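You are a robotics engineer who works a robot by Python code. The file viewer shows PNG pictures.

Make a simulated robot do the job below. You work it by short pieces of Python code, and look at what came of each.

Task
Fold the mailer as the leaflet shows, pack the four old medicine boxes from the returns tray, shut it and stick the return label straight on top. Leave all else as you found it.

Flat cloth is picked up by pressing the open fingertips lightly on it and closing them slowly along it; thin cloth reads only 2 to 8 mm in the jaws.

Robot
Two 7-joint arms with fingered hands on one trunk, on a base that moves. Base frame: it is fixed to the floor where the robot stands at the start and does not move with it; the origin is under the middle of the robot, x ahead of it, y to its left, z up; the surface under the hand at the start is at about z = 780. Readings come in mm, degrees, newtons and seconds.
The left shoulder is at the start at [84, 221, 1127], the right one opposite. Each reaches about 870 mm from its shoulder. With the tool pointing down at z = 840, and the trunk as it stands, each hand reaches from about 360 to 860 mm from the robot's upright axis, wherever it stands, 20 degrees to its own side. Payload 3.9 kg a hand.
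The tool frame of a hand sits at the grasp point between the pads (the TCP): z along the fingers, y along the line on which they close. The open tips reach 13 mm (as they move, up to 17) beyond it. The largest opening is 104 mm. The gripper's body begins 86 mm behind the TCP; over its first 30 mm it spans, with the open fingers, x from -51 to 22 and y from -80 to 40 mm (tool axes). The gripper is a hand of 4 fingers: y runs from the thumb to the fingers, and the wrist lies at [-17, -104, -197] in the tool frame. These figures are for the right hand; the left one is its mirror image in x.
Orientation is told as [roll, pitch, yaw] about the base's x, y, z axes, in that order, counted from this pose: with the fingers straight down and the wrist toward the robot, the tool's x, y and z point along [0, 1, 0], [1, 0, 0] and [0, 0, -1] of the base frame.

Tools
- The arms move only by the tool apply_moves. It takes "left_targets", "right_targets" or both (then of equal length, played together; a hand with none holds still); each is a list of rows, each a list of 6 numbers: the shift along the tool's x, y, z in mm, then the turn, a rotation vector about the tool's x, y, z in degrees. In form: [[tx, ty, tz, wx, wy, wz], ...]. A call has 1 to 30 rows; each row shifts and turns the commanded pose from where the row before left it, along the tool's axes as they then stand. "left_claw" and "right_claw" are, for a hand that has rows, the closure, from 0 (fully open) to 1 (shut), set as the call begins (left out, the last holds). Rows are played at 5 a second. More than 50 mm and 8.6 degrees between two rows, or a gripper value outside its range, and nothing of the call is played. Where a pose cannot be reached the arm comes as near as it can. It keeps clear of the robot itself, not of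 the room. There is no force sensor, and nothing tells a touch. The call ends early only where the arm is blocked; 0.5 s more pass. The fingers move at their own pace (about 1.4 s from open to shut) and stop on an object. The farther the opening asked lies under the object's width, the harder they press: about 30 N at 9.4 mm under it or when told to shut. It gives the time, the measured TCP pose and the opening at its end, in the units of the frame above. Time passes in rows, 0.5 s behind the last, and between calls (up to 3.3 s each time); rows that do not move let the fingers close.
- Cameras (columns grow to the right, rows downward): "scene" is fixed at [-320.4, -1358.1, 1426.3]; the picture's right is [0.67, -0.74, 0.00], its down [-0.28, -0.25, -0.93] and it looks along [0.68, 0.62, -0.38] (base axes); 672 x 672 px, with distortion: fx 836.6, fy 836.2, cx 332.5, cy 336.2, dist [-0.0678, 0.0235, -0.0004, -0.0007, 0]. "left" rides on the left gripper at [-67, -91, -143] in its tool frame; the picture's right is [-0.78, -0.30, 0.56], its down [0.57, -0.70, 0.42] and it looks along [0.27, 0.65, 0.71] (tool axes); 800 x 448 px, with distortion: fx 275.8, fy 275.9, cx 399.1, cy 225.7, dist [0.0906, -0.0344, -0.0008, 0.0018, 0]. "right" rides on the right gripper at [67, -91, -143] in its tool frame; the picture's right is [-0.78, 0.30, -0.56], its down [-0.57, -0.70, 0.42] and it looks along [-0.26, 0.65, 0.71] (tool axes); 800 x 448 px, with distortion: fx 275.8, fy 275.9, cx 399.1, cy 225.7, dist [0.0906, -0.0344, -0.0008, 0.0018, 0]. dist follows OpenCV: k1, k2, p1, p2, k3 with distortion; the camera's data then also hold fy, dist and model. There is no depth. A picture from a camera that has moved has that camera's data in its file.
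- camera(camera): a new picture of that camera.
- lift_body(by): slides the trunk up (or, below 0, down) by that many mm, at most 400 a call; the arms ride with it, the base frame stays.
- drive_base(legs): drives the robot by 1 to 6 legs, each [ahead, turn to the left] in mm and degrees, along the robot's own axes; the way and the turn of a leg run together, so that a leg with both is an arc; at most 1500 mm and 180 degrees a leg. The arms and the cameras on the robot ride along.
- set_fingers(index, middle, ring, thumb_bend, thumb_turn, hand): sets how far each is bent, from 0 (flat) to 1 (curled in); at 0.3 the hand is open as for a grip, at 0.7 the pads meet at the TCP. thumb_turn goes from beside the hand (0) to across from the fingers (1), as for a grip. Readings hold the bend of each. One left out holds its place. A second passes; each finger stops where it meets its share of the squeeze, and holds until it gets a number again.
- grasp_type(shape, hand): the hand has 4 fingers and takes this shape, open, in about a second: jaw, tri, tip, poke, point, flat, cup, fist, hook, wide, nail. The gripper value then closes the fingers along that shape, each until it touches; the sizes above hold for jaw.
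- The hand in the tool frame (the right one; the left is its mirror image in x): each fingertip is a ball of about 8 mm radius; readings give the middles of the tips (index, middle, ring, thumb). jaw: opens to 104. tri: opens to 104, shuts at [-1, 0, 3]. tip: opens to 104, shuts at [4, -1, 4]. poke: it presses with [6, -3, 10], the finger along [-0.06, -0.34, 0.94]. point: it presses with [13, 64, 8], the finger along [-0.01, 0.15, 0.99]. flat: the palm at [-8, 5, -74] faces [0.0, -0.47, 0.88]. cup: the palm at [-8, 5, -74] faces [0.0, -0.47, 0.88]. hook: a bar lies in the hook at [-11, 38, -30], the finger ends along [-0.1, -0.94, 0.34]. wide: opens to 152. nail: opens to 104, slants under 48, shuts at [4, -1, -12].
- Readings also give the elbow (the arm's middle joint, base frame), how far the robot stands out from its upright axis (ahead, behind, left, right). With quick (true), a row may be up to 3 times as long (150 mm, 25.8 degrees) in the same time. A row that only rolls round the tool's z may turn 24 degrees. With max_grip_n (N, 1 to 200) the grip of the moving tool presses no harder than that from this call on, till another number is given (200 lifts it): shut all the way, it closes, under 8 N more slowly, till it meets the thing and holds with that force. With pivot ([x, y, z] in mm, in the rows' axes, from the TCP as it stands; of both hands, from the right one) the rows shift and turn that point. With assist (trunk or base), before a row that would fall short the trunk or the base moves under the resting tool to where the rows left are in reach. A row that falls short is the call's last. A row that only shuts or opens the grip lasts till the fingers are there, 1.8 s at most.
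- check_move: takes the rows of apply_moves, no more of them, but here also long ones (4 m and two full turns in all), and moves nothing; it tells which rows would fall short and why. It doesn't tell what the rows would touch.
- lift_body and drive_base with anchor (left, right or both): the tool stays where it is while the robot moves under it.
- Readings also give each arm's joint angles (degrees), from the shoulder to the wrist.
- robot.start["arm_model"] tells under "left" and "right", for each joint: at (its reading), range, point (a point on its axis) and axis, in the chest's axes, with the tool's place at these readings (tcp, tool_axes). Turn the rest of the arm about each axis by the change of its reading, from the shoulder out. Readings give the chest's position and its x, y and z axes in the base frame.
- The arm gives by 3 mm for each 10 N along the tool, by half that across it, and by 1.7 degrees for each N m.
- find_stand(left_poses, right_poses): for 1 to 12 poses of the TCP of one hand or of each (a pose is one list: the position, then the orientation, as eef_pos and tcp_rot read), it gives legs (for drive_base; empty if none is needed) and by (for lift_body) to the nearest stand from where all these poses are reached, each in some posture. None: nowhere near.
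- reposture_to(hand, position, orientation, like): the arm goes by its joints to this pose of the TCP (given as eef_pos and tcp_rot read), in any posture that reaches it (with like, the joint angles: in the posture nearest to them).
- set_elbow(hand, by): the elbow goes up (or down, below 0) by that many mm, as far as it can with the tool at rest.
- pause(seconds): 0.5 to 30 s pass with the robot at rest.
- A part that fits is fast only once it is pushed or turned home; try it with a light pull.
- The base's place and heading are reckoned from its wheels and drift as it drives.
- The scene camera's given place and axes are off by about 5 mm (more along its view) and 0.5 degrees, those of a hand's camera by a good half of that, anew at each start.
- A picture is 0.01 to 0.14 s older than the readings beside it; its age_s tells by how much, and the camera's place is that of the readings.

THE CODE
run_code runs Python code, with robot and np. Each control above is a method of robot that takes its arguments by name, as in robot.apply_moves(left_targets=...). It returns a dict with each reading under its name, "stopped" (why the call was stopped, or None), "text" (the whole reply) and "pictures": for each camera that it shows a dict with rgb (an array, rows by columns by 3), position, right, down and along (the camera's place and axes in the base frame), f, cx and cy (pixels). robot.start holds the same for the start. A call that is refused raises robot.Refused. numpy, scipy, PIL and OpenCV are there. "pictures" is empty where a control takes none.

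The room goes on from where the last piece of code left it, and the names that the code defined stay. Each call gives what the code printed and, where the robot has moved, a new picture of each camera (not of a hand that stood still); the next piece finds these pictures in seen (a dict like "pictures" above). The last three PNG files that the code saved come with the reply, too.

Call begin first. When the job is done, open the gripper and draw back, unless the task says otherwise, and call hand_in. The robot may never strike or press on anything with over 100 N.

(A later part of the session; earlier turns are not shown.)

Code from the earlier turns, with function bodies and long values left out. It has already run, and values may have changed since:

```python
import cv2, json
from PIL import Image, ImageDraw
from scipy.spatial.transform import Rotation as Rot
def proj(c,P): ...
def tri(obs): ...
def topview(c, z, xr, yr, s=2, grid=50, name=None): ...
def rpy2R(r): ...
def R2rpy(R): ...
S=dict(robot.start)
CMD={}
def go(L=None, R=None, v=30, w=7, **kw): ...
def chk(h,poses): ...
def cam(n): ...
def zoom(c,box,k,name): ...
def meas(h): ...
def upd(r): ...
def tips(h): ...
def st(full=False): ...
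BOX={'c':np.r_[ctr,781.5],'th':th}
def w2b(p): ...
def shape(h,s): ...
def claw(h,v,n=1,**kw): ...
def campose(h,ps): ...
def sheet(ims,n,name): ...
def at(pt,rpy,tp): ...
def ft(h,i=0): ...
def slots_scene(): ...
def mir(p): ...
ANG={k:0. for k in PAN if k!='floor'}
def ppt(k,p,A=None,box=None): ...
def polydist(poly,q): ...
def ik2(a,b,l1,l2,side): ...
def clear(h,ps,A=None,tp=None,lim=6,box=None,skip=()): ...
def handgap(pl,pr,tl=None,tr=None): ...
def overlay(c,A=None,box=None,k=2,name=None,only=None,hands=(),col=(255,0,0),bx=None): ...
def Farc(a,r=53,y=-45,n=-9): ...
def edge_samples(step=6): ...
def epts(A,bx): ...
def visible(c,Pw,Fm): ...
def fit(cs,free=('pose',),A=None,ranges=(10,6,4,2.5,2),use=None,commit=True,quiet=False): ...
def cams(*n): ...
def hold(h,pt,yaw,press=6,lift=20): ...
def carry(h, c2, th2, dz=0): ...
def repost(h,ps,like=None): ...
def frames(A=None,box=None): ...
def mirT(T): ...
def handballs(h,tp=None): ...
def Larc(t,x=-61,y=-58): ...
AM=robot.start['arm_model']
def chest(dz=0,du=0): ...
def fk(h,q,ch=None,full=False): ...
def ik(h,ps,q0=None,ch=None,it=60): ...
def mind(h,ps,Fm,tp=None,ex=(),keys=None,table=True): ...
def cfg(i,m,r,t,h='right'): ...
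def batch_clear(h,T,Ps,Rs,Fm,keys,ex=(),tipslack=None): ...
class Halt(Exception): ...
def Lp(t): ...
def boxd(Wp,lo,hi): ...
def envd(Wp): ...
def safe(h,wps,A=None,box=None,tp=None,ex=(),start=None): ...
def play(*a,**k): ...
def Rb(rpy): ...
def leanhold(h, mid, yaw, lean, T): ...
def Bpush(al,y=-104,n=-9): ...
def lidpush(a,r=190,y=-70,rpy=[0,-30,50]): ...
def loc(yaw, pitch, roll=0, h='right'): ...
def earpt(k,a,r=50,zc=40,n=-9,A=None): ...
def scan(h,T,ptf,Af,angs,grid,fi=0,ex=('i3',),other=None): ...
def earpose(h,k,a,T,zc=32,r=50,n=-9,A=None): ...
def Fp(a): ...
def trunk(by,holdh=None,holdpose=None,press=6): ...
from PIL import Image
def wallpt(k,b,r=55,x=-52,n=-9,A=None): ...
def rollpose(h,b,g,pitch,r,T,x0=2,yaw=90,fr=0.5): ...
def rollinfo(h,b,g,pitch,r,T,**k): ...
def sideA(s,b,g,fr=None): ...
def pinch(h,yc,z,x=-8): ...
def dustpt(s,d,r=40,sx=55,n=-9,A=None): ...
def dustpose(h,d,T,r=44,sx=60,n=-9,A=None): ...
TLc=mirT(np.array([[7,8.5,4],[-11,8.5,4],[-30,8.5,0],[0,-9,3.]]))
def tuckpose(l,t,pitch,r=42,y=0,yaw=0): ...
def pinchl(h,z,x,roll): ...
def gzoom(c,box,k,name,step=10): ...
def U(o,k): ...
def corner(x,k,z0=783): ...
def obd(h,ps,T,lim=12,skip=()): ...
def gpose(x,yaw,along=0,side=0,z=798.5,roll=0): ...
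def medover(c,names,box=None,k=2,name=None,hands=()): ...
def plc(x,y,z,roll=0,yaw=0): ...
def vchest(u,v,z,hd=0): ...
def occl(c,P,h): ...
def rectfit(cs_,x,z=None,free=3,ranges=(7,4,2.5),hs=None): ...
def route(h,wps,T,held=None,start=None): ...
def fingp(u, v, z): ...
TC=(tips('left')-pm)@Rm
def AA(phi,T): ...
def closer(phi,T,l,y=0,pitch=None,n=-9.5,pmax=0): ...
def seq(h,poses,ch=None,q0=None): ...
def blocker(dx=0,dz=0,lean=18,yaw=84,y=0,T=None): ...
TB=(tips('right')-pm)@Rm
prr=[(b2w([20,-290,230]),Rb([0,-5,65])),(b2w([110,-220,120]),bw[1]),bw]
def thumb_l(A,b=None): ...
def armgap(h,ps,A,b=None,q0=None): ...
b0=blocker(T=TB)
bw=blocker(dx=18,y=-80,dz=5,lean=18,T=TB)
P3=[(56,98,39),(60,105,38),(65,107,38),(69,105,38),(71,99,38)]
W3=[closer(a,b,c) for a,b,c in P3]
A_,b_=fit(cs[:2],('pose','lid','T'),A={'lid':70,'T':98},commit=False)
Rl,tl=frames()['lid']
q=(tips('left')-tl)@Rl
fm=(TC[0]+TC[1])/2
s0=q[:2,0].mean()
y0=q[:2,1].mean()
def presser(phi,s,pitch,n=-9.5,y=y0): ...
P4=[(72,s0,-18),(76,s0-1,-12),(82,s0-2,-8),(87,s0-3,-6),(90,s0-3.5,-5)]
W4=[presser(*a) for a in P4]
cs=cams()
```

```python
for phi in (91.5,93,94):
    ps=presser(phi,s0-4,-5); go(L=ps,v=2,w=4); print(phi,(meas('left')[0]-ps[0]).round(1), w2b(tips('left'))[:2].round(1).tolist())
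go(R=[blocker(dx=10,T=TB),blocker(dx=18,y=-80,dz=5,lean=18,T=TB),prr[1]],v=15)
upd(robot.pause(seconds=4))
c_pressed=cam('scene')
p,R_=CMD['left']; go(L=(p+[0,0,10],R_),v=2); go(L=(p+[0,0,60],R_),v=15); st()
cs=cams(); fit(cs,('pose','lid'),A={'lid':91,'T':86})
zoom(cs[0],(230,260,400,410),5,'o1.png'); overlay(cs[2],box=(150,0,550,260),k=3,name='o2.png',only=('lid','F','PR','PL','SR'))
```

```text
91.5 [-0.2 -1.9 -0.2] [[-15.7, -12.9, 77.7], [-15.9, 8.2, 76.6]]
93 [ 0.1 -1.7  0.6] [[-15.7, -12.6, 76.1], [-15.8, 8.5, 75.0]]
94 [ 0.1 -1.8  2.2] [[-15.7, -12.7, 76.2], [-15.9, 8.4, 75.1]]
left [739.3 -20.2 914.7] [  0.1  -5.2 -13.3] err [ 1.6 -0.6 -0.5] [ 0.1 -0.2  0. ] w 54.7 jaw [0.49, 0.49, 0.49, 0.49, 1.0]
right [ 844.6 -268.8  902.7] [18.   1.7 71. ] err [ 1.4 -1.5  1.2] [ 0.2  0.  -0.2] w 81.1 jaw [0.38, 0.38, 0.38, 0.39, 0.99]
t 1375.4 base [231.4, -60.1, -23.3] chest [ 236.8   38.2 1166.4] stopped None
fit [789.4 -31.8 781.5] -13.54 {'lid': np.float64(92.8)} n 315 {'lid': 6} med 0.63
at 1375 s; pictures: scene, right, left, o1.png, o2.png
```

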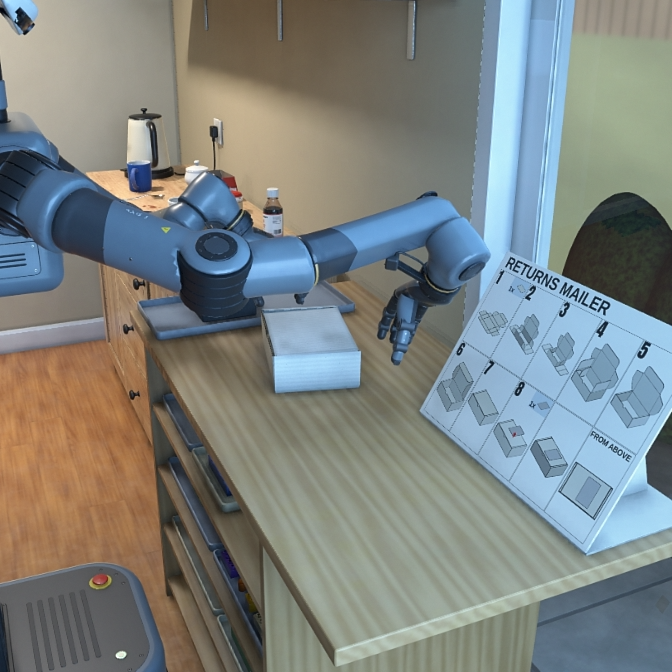

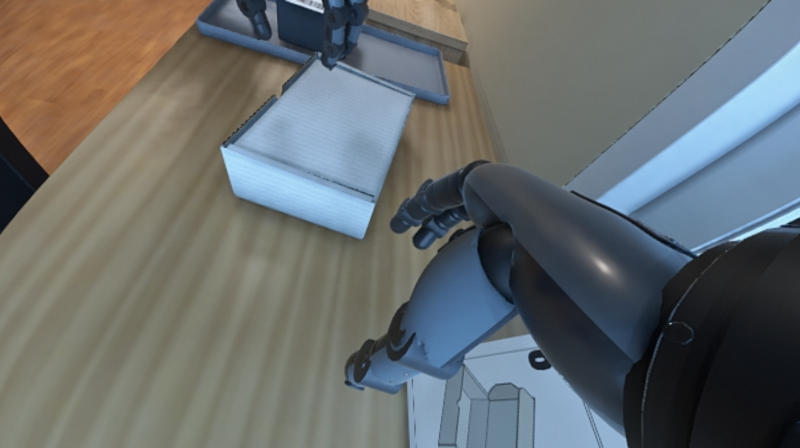

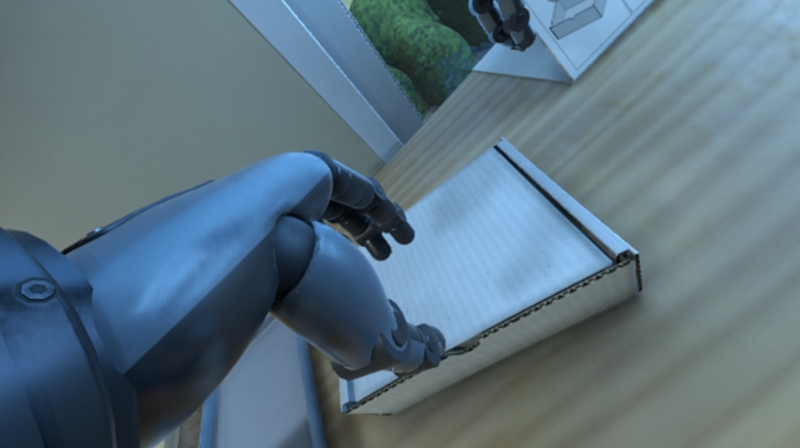

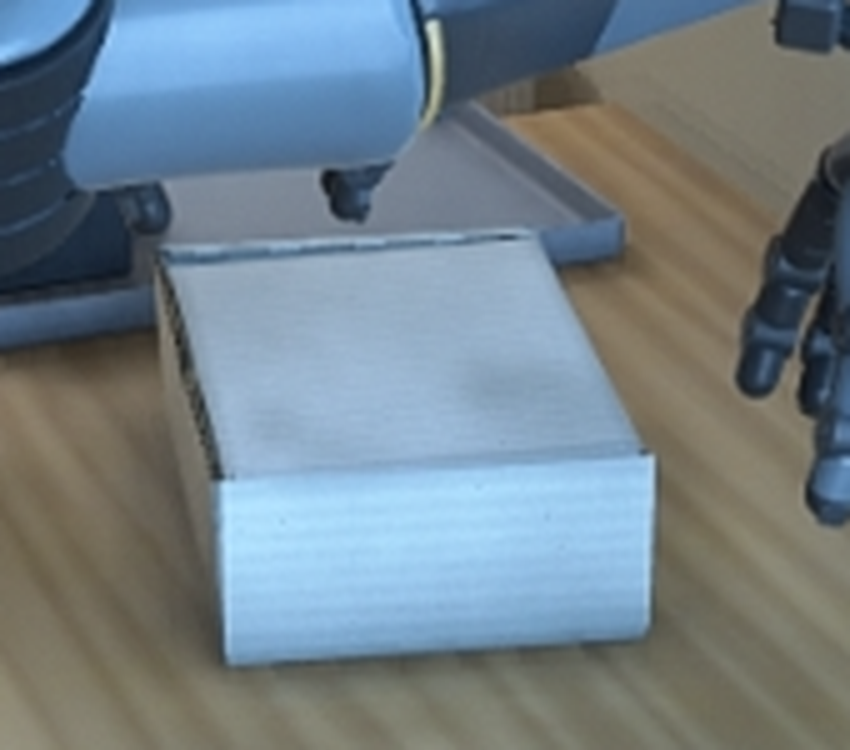

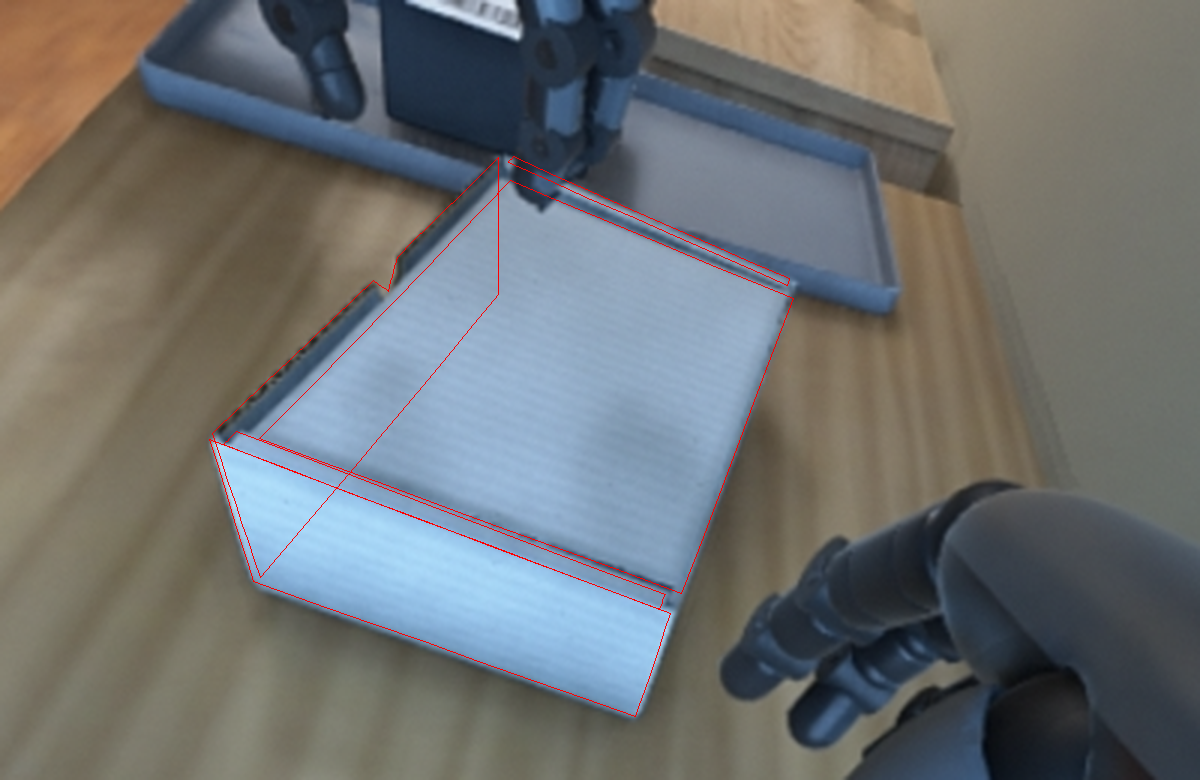

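```python
go(R=prr[0],v=22)
lk=(np.array([770,-600,930.]),rpy2R([0,-45,-15]))
print(safe('right',[(np.array([700,-430,1000.]),rpy2R([0,-25,20])),lk],tp=TB)); print(chk('right',[(np.array([700,-430,1000.]),rpy2R([0,-25,20])),lk]))
zoom(cam('scene'),(470,370,640,540),6,'o1.png')
```

```text
((104.3, 'table', 't3', 1), (150.1, 'leaf', 'i3', 1))
every row is in reach
right fingertips at the last pose, as now bent (base frame): [[494.0, -878.0, 961.0], [480.0, -895.0, 961.0], [464.0, -911.0, 963.0], [432.0, -842.0, 892.0]]
at 1377 s; pictures: scene, right, o1.png
```

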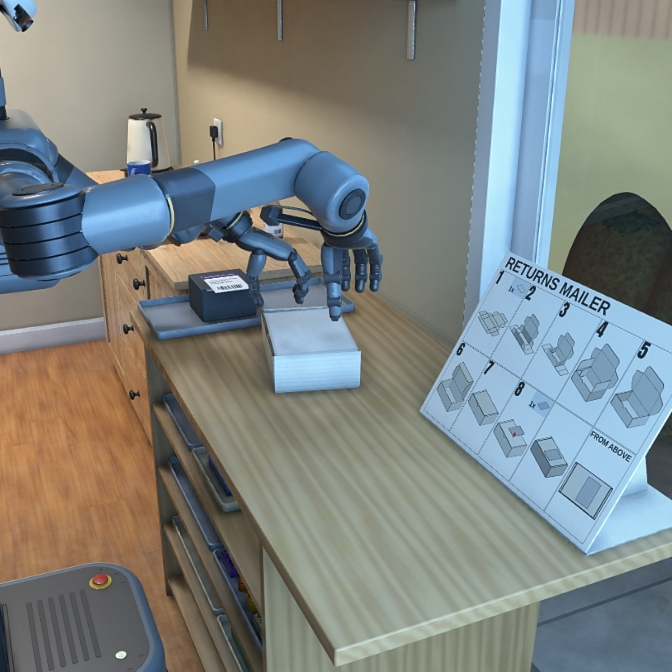

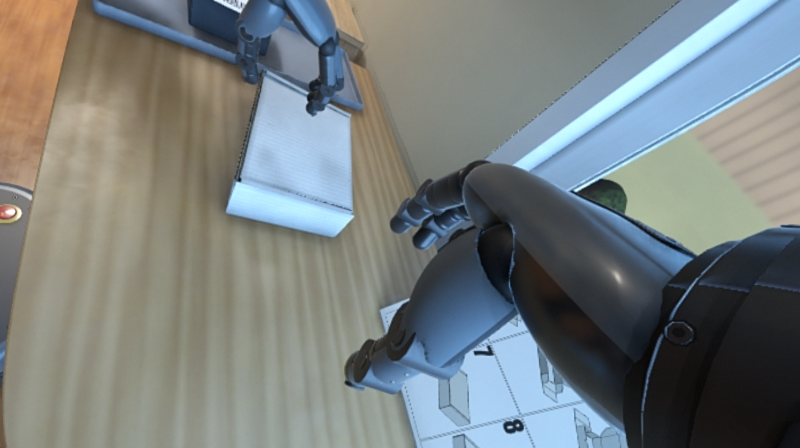

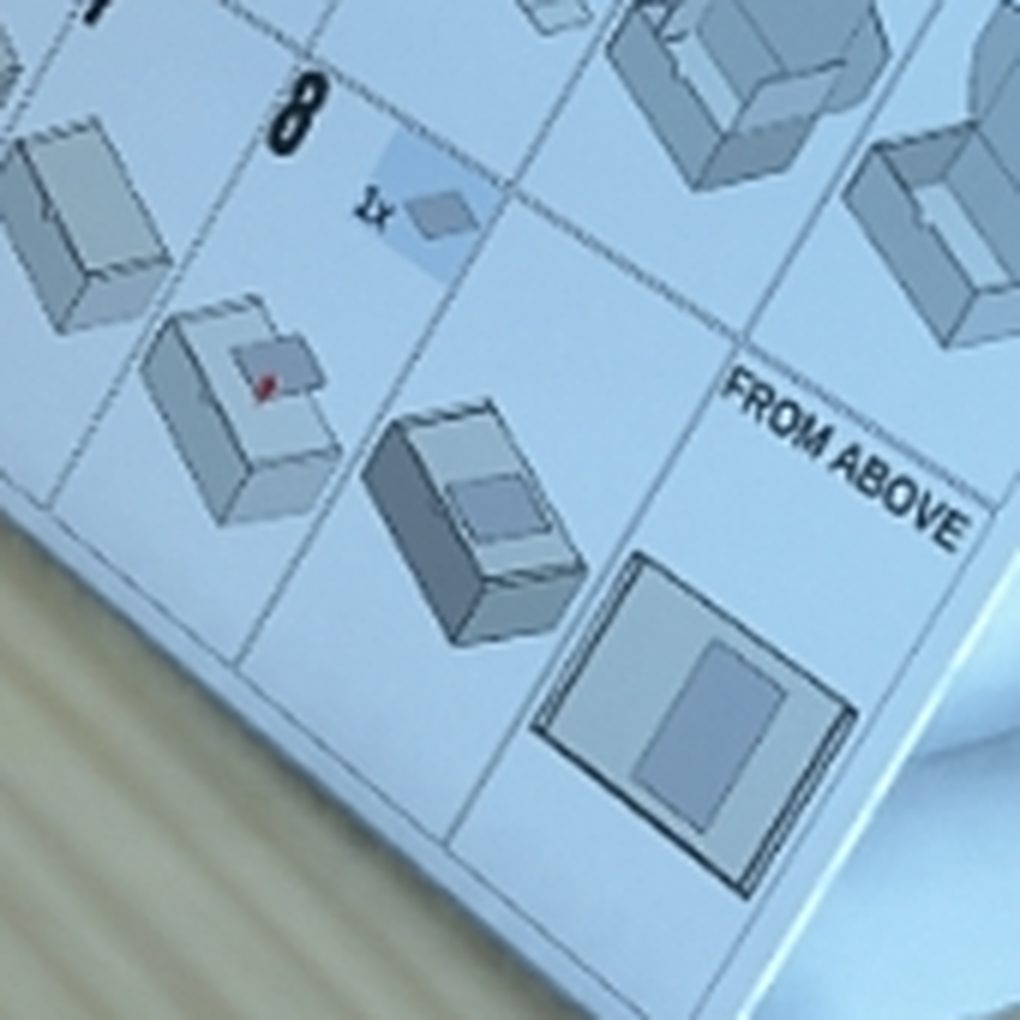

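```python
Hm=cv2.getPerspectiveTransform(np.float32([(637,552),(858,710),(748,898),(532,728)]),np.float32([(78,117),(78,-117),(-78,-117),(-78,117)]))
q=cv2.perspectiveTransform(np.float32([[(718,638),(790,690),(705,833),(632,778)]]),Hm)[0]; print(q.round(1),q.mean(0))
ANG.update(lid=92.5,T=86)
lv=(np.array([800,290,930.]),rpy2R([0,0,-25]))
print(route('left',[(np.array([720,120,950.]),rpy2R([0,-5,-20])),lv],TC))
go(L=[(np.array([720,120,950.]),rpy2R([0,-5,-20])),lv],v=25)
# right hand: toward the pick pose, but well back and high
def Rpick(yaw,th): return rpy2R([0,-(90-th),yaw])
rv=(np.array([715,110,930.]),Rpick(90,35))
wp=[(np.array([700,-150,990.]),Rpick(65,60)),rv]
print(route('right',wp,TB)); print(chk('right',wp)); seq('right',wp+[(np.array([715,215,862.]),Rpick(90,35))]); print(handgap(lv,rv,TC,TB))
print(AM['right']['range'])
cl=cam('left'); topview(cl,860,(640,790),(180,360),s=5,grid=10,name='o1.png')
```

```text
[[ 60.9  15.4]
 [ 60.9 -60.2]
 [-60.1 -59.5]
 [-61.2  17.8]] [  0.1 -21.6]
{}
{'F': ('t3', 35.9)}
every row is in reach
right fingertips at the last pose, as now bent (base frame): [[701.0, -159.0, 968.0], [721.0, -168.0, 968.0], [741.0, -179.0, 970.0], [688.0, -216.0, 887.0]]
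[-11.  77.  10. 131. 123. -42. -47.] 0.3
[ 23.  36. -31. 105. 125. -48. -74.] 0.0
[ 28.  19. -40.  89. 119. -44. -83.] 0.0
(131.9, 'i1', 'r3')
[[-66.0, 170.0], [-23.0, 147.0], [-147.0, 147.0], [2.0, 144.0], [-164.0, 164.0], [-115.0, 115.0], [-172.0, 172.0]]
at 1381 s; pictures: scene, left, o1.png
```

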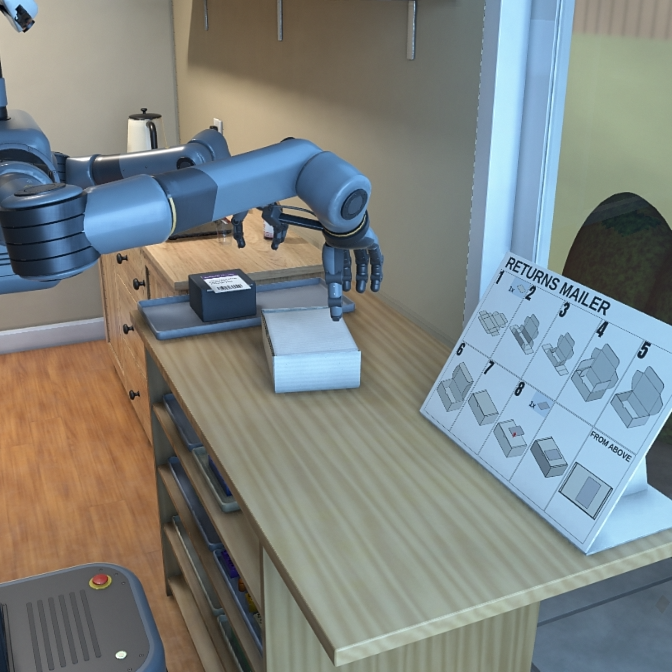

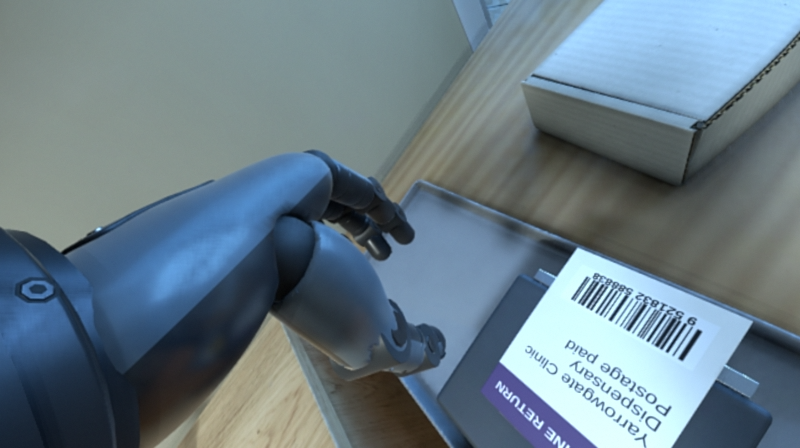

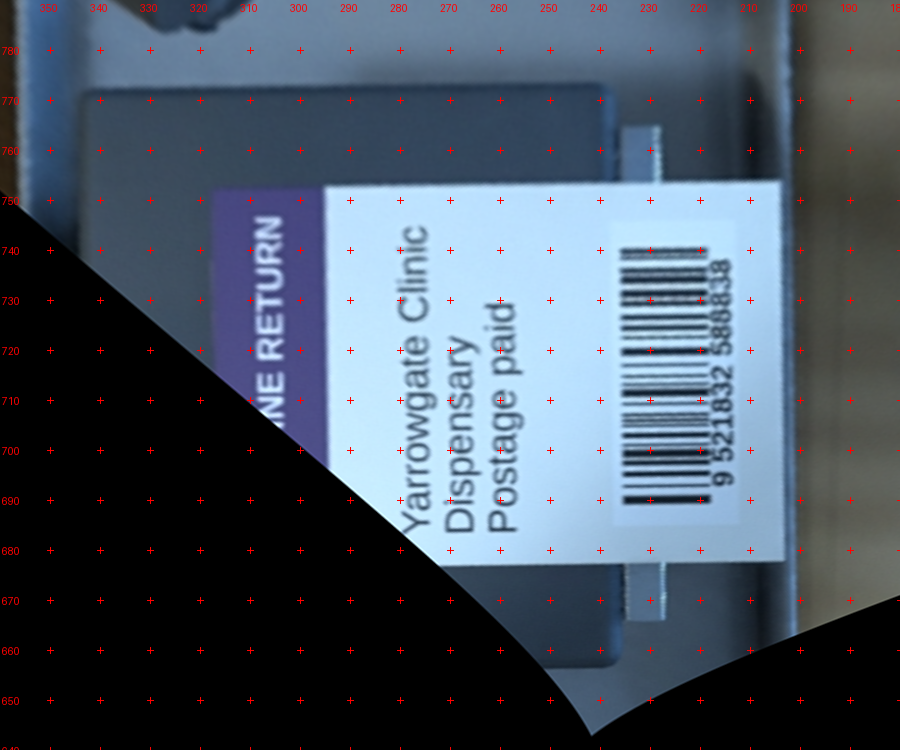

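```python
go(R=wp[0],v=22)
shape('right','tri'); claw('right',0.5,n=6,max_grip_n=8)
go(R=rv,v=20); st(); print(S['right_joint angles'],S['right_elbow'])
pm,Rm=meas('right'); T3=(tips('right')-pm)@Rm; print(T3.round(1))
cr=cam('right'); print(cr['position'].round())
```

```text
left [800.9 287.7 929.2] [ -0.1  -0.4 -24.6] err [ 0.9 -2.3 -0.8] [-0.3 -0.3  0.4] w 54.7 jaw [0.49, 0.49, 0.49, 0.49, 1.0]
right [716.1 109.  927.7] [ -0.2 -55.   90. ] err [ 1.1 -1.  -2.3] [-0.  -0.1 -0.2] w 51.7 tri [0.5, 0.5, 0.95, 0.5, 1.0]
t 1389.7 base [231.4, -60.0, -23.3] chest [ 236.2   38.9 1170.5] stopped None
[21.4, 33.0, -28.6, 105.2, 120.7, -50.1, -72.6] [276.8, -472.2, 948.9]
[[ 10.1  33.8   4.2]
 [-10.4  32.7   3.8]
 [-28.8  -7.  -53.8]
 [  0.1 -34.6   3.2]]
[649. -61. 938.]
at 1390 s; pictures: scene, right
```

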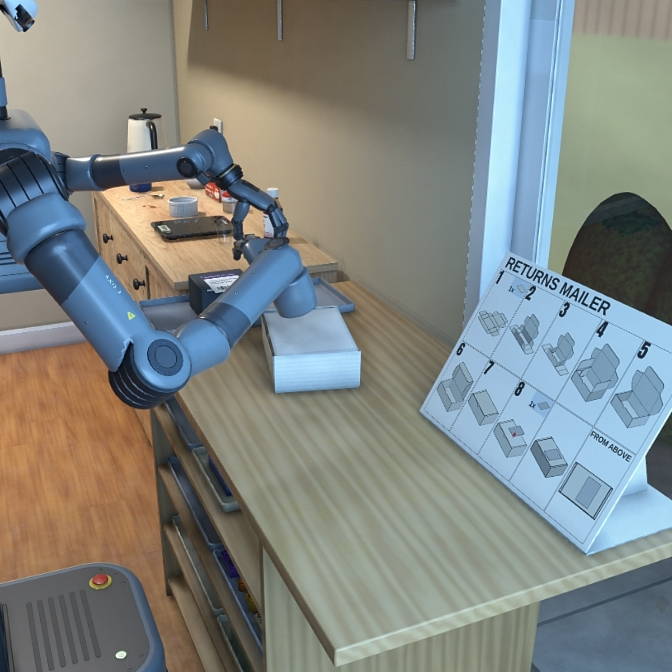

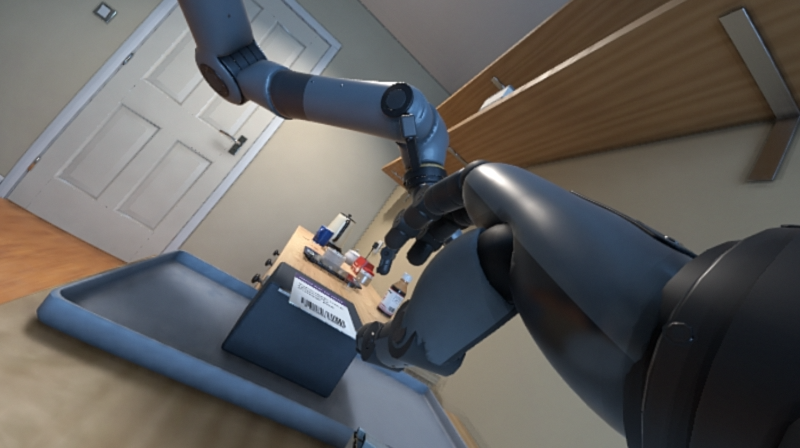

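```python
cs=cams(); c0=cs[0]
q=np.array(S['right_joint angles']); p,R_,ax,pt=fk('right',q,chest(),True); print(pt.round(),ax.round(2))
bx=(90,200,380,420); k=4
im=Image.fromarray(c0['rgb']).crop(bx).resize(((bx[2]-bx[0])*k,(bx[3]-bx[1])*k),Image.LANCZOS); d=ImageDraw.Draw(im)
for j in (3,5):
    for t in range(-80,81,20):
        uv=(proj(c0,(pt[j]+ax[j]*t)[None])[0]+.5-bx[:2])*k; d.ellipse([uv[0]-2,uv[1]-2,uv[0]+2,uv[1]+2],fill=(255,0,0))
    uv=(proj(c0,pt[j][None])[0]+.5-bx[:2])*k
    for r in (40,60,80):
        rr=r*c0['f']*k/((pt[j]-c0['position'])@c0['along']); d.ellipse([uv[0]-rr,uv[1]-rr,uv[0]+rr,uv[1]+rr],outline=(0,255,0))
im.save('o1.png'); zoom(cs[2],(240,250,400,370),7,'o2.png')
```

```text
[[ 308. -114. 1171.]
 [ 317. -183. 1172.]
 [ 348. -228. 1105.]
 [ 446. -318.  949.]
 [ 543. -260.  955.]
 [ 732. -112.  956.]
 [ 732.  -57.  958.]] [[ 0.  -1.   0.3]
 [-0.9 -0.1 -0.3]
 [ 0.4 -0.5 -0.8]
 [ 0.4 -0.7  0.6]
 [ 0.7  0.6  0.3]
 [ 0.3  0.  -0.9]
 [ 0.   1.   0. ]]
at 1390 s; pictures: o1.png, o2.png
```

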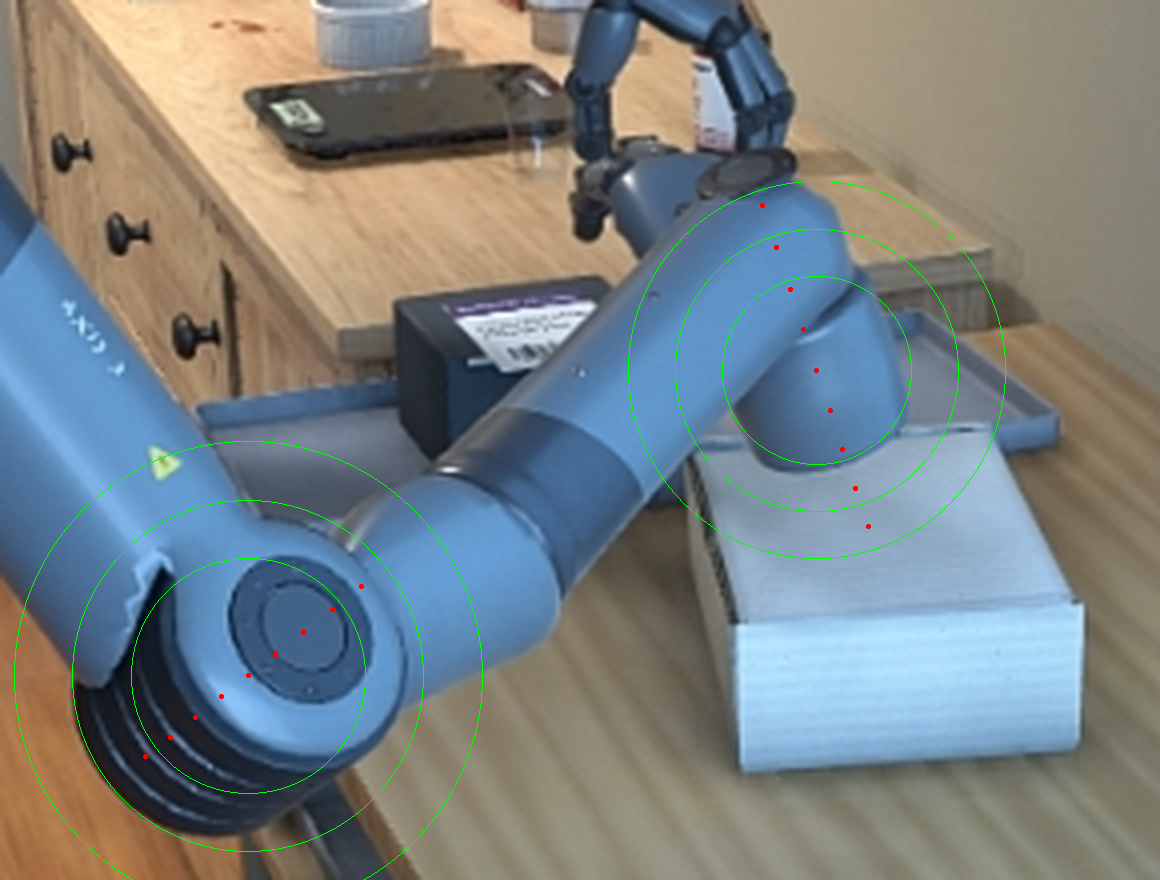

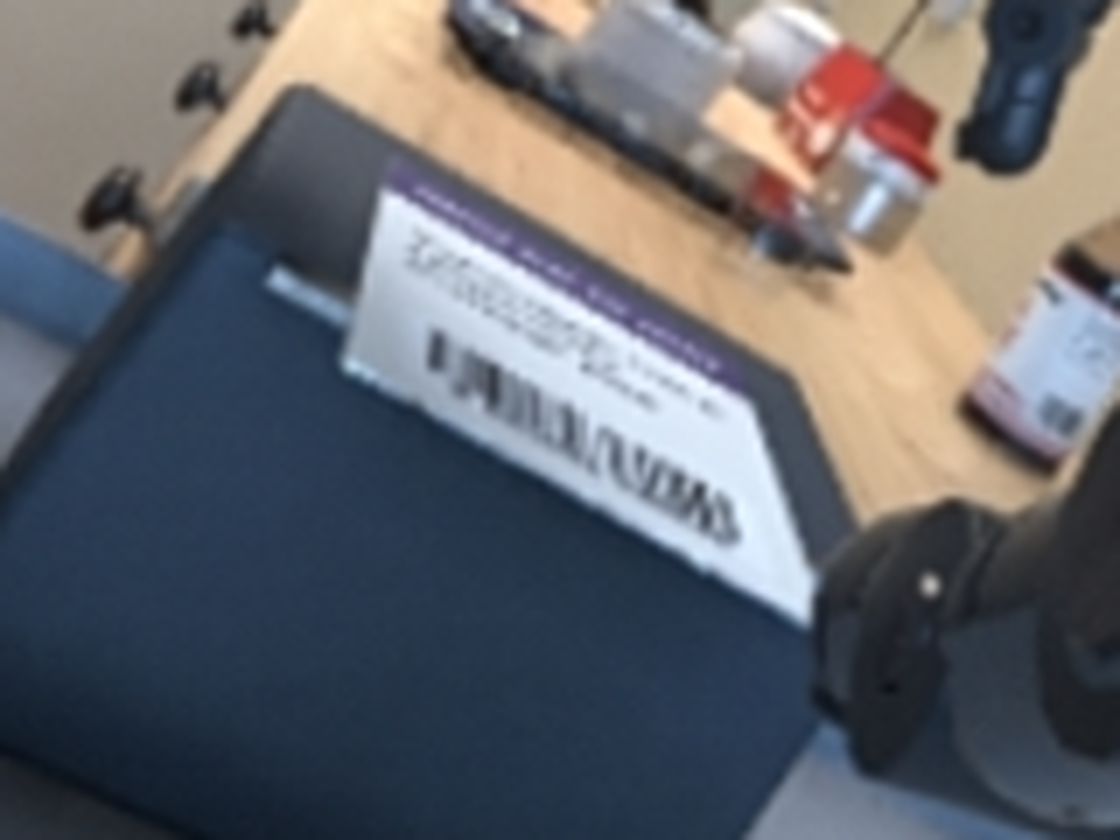

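```python
print(tri([(cl,(753,321)),(cs[2],(288.6,302.1))]))
go(R=[wp[0],(np.array([690,-300,1010.]),Rpick(50,70))],v=25)
fm3=TC[1]
def pusher(c,th,gap,z=25):
    Rz=Rot.from_euler('z',th,degrees=True).as_matrix()
    return at(np.array([c[0],c[1],781.5])+Rz@[-76.5-9-gap,0,z],rpy2R([0,-22,th]),fm3)
c0_,t0_=BOX['c'].copy(),BOX['th']; c1_,t1_=np.array([875,-42,781.5]),-5
a0=pusher(c0_,t0_,22,130); a1=pusher(c0_,t0_,18); a2=pusher(c0_,t0_,0); a3=pusher((c0_+c1_)/2+[0,-3,0],-9,0); a4=pusher(c1_,t1_,0)
wl=[(np.array([720,130,950.]),rpy2R([0,-10,-20])),a0,a1]
print(route('left',wl,TC),clear('left',a2,None,TC,lim=10),handgap(a0,CMD['right'],TC,T3)); print(chk('left',wl+[a2,a3,a4]))
```

```text
(array([678.7, 202.1, 857.1]), [1.1, 1.1])
{'F': ('m2', 10.3), 'table': ('t3', -6.7)} {'F': ('m2', -8.2), 'lid': ('m1', 0.9), 'T': ('m2', -1.3), 'table': ('t3', -6.7)} (235.6, 'i1', 'i3')
every row is in reach
left fingertips at the last pose, as now bent (base frame): [[697.0, -373.0, 807.0], [708.0, -355.0, 807.0], [717.0, -335.0, 811.0], [643.0, -332.0, 781.0]]
at 1394 s; pictures: scene, right
```

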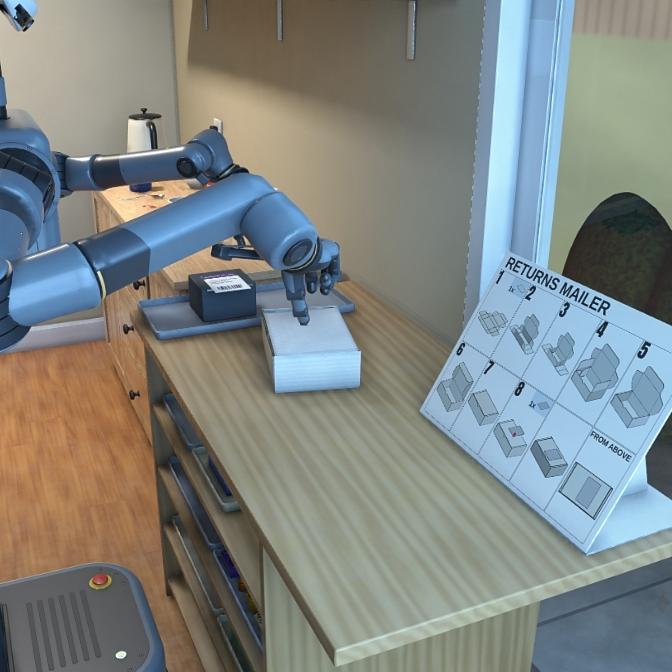

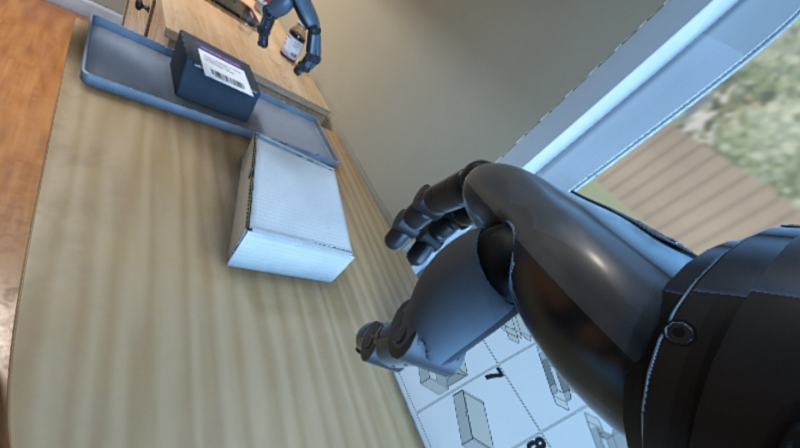

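```python
fm3=TLc[1]
def pusher(c,th,gap,z=38,pc=-42):
    Rz=Rot.from_euler('z',th,degrees=True).as_matrix()
    return at(np.array([c[0],c[1],781.5])+Rz@[-77.5-9-gap,0,z],rpy2R([0,pc,th]),fm3)
for pc in (-35,-42,-50): print(pc,clear('left',pusher(c0_,t0_,0,pc=pc),None,TLc,lim=20))
a0=pusher(c0_,t0_,22,125); a1=pusher(c0_,t0_,18); a2=pusher(c0_,t0_,0); a3=pusher((c0_+c1_)/2+[0,-3,0],-9,0); a4=pusher(c1_,t1_,0)
wl=[(np.array([720,130,950.]),rpy2R([0,-15,-20])),a0,a1]
print(route('left',wl,TLc),handgap(a0,CMD['right'],TLc,T3)); print(chk('left',wl+[a2,a3,a4]))
q=None
for ps in wl+[a2,a4]:
    q,e=ik('left',ps,q); print(q.round(),round(e,1),fk('left',q,chest(),True)[3][[3,5]].round().tolist())
```

```text
-35 {'F': ('m2', -7.6), 'lid': ('m2', 1.4), 'T': ('m2', 0.6)}
-42 {'F': ('m2', -5.6), 'lid': ('m2', 4.2), 'T': ('m2', 2.3)}
-50 {'F': ('m2', -3.7), 'lid': ('m2', 7.7), 'T': ('m2', 4.3), 'table': ('t3', 18.7)}
{'F': ('m2', 12.4)} (240.7, 'i1', 'i3')
every row is in reach
left fingertips at the last pose, as now bent (base frame): [[714.0, -382.0, 838.0], [724.0, -364.0, 837.0], [732.0, -343.0, 840.0], [671.0, -347.0, 790.0]]
[ 18.  53. -41. 141.  14. -71.  51.] 0.0 [[405.0, 476.0, 1001.0], [583.0, 198.0, 1113.0]]
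[ 11.  28. -70. 120. -55. -65.  77.] 0.0 [[369.0, 370.0, 909.0], [473.0, 50.0, 980.0]]
[  9.  28. -72. 106. -65. -59.  93.] 0.3 [[360.0, 371.0, 908.0], [477.0, 50.0, 893.0]]
[ 11.  26. -71. 104. -63. -57.  92.] 0.5 [[370.0, 364.0, 907.0], [495.0, 45.0, 893.0]]
[ 19.  13. -65.  87. -59. -60.  92.] 0.3 [[414.0, 295.0, 904.0], [572.0, -9.0, 893.0]]
at 1394 s; pictures: scene
```

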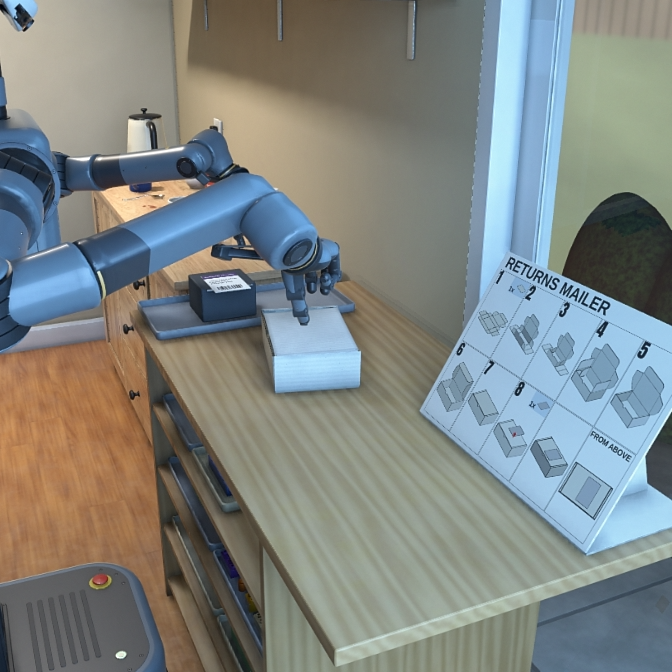

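```python
go(L=wl[:2],v=25,left_claw=0.95)
go(L=a1,v=15)
go(L=[a2,a3,pusher(c1_,t1_,4)],v=7); st()
go(L=[pusher(c1_,t1_,35,45),pusher(c1_,t1_,60,140,-25),(np.array([800,40,960.]),rpy2R([0,-5,-15]))],v=18)
BOX.update(c=c1_.copy(),th=t1_)
cs=cams(); fit(cs,('pose',),ranges=(14,10,6,4,2.5,2))
overlay(cs[1],k=1.6,name='o1.png',only=('lid','F','PR','PL','SR'))
```

```text
left [776.7 -45.2 815.6] [ -0.3 -42.2  -4.6] err [ 1.8 -0.9 -1.2] [-0.2 -0.2  0.2] w 4.0 jaw [0.67, 0.68, 0.68, 0.69, 1.0]
right [ 689.9 -301.6 1010. ] [ -0.1 -20.   50. ] err [-0.1 -1.6  0. ] [-0.1 -0.1 -0. ] w 51.7 tri [0.5, 0.5, 0.95, 0.5, 1.0]
t 1402.5 base [231.4, -60.0, -23.3] chest [ 236.3   37.2 1169.9] stopped None
fit [879.3 -50.6 781.5] -12.58 {} n 298 {} med 0.41
at 1406 s; pictures: scene, left, o1.png
```

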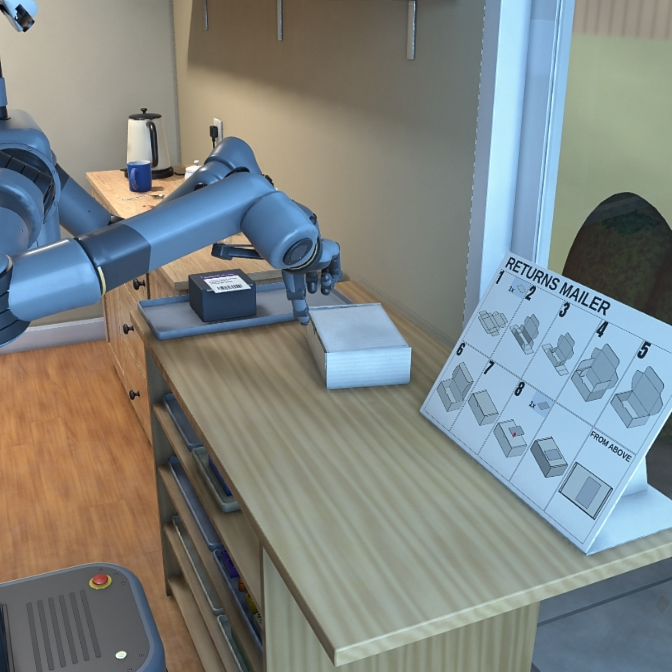

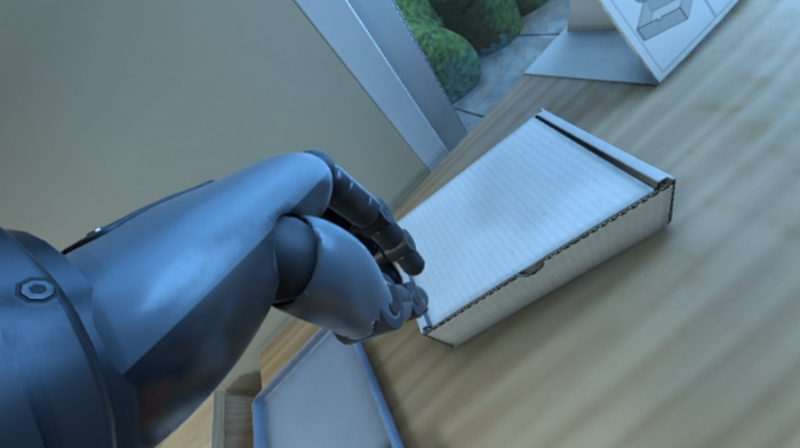

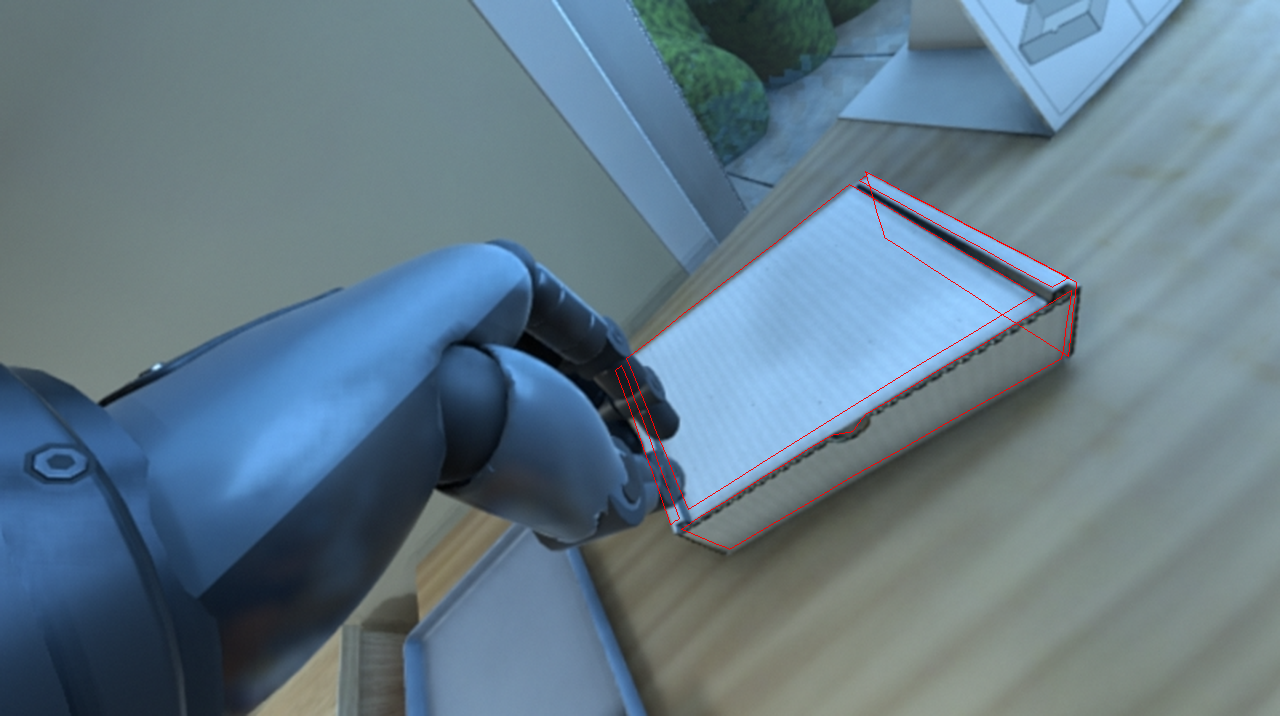

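```python
lv=(np.array([825,305,935.]),rpy2R([0,0,-35]))
go(L=lv,v=25)
claw('right',0.75,n=3); pm,Rm=meas('right'); T3=(tips('right')-pm)@Rm; print(T3.round(1))
def lpick(v,z,th=25,u=716,yaw=90.3): return at([u,v,z],Rpick(yaw,th),[0,0,3.5])
g0=lpick(175,859); g1=lpick(220,859)
wr=[wp[0],lpick(120,930,32),g0]
print(route('right',wr,T3)); print(obd('right',g1,T3,lim=25),clear('right',g1,None,T3,lim=30),handgap(lv,g1,TLc,T3)); print(chk('right',wr+[g1]))
q=None
for ps in wr+[g1]:
    q,e=ik('right',ps,q); print(q.round(),round(e,1),fk('right',q,chest(),True)[3][[3,4,5]].round().tolist())
```

```text
[[  9.2  21.3   3.8]
 [-11.3  21.6   4. ]
 [-28.8  -7.  -53.8]
 [  0.1 -20.6   3.4]]
{'F': ('wrist', 15.3), 'label': ('m3', 16.7), 'rimR': ('t3', 34.8)}
{'disp': ('i3', 10.9), 'label': ('t3', 7.2)} {'F': ('wrist', 25.4), 'table': ('wrist', 21.5)} (109.0, 'i3', 'm2')
every row is in reach
right fingertips at the last pose, as now bent (base frame): [[739.0, -80.0, 878.0], [757.0, -88.0, 878.0], [749.0, -154.0, 877.0], [740.0, -100.0, 840.0]]
[-11.  80.   9. 131. 126. -40. -49.] 0.1 [[314.0, -471.0, 1124.0], [420.0, -431.0, 1130.0], [635.0, -328.0, 1108.0]]
[ 24.  34. -31. 103. 128. -49. -78.] 0.0 [[456.0, -320.0, 955.0], [552.0, -261.0, 957.0], [734.0, -105.0, 947.0]]
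[ 22.  18. -32.  83. 130. -56. -95.] 0.0 [[452.0, -247.0, 922.0], [550.0, -195.0, 900.0], [734.0, -50.0, 849.0]]
[ 25.  13. -34.  79. 128. -53. -96.] 0.0 [[463.0, -218.0, 923.0], [558.0, -160.0, 900.0], [734.0, -5.0, 849.0]]
at 1410 s; pictures: scene, right, left
```

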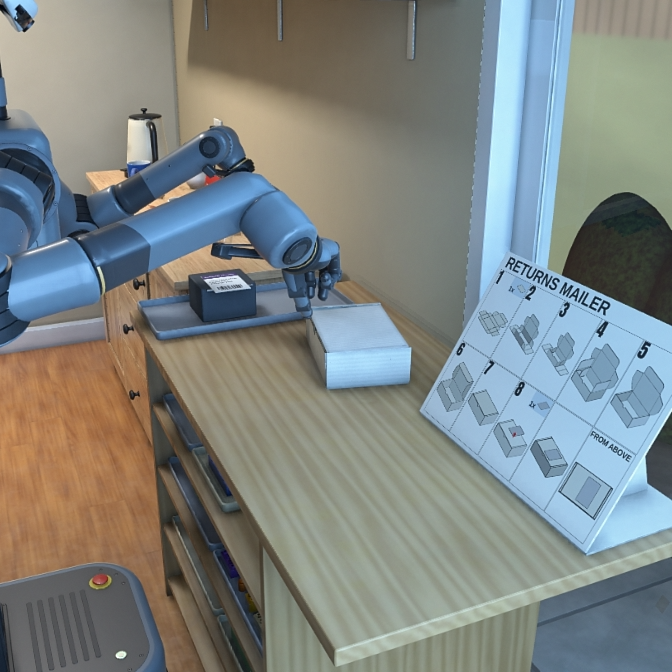

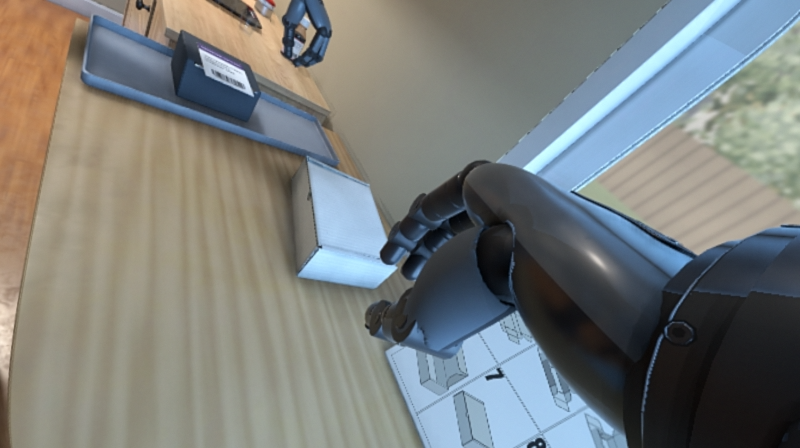

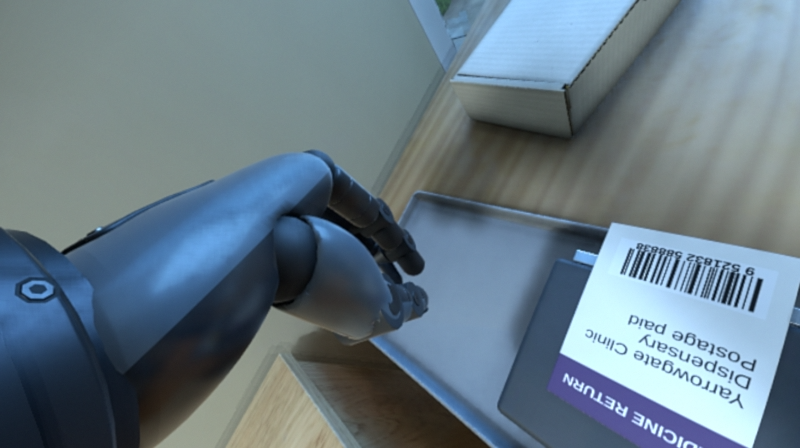

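```python
go(R=wr[:2],v=22); go(R=g0,v=10); st(); print(S['right_joint angles'],S['right_elbow']); print(tips('right').round(1))
cs=cams(); cr=cs[2]; print(cr['position'].round())
zoom(cr,(260,150,460,300),5.5,'o2.png'); zoom(cs[0],(150,250,420,420),4,'o1.png')
```

```text
left [826.1 302.8 934.3] [ -0.2  -0.2 -35. ] err [ 1.1 -2.2 -0.7] [-0.3 -0.  -0. ] w 3.4 jaw [0.67, 0.68, 0.68, 0.69, 1.0]
right [719.  172.1 861.2] [  0.3 -65.3  90.1] err [2.9 0.3 0.7] [0.3 0.1 0.1] w 25.2 tri [0.6, 0.6, 0.95, 0.61, 1.0]
t 1417.1 base [231.4, -60.0, -23.3] chest [ 236.7   39.  1171.6] stopped None
[20.8, 15.4, -28.7, 82.8, 126.0, -58.1, -93.8] [310.6, -397.5, 916.8]
[[709.7 184.4 879. ]
 [730.2 184.8 879.1]
 [748.1 120.5 877.3]
 [718.9 166.5 839.8]]
[652.   2. 840.]
at 1417 s; pictures: scene, right, o2.png, o1.png
```

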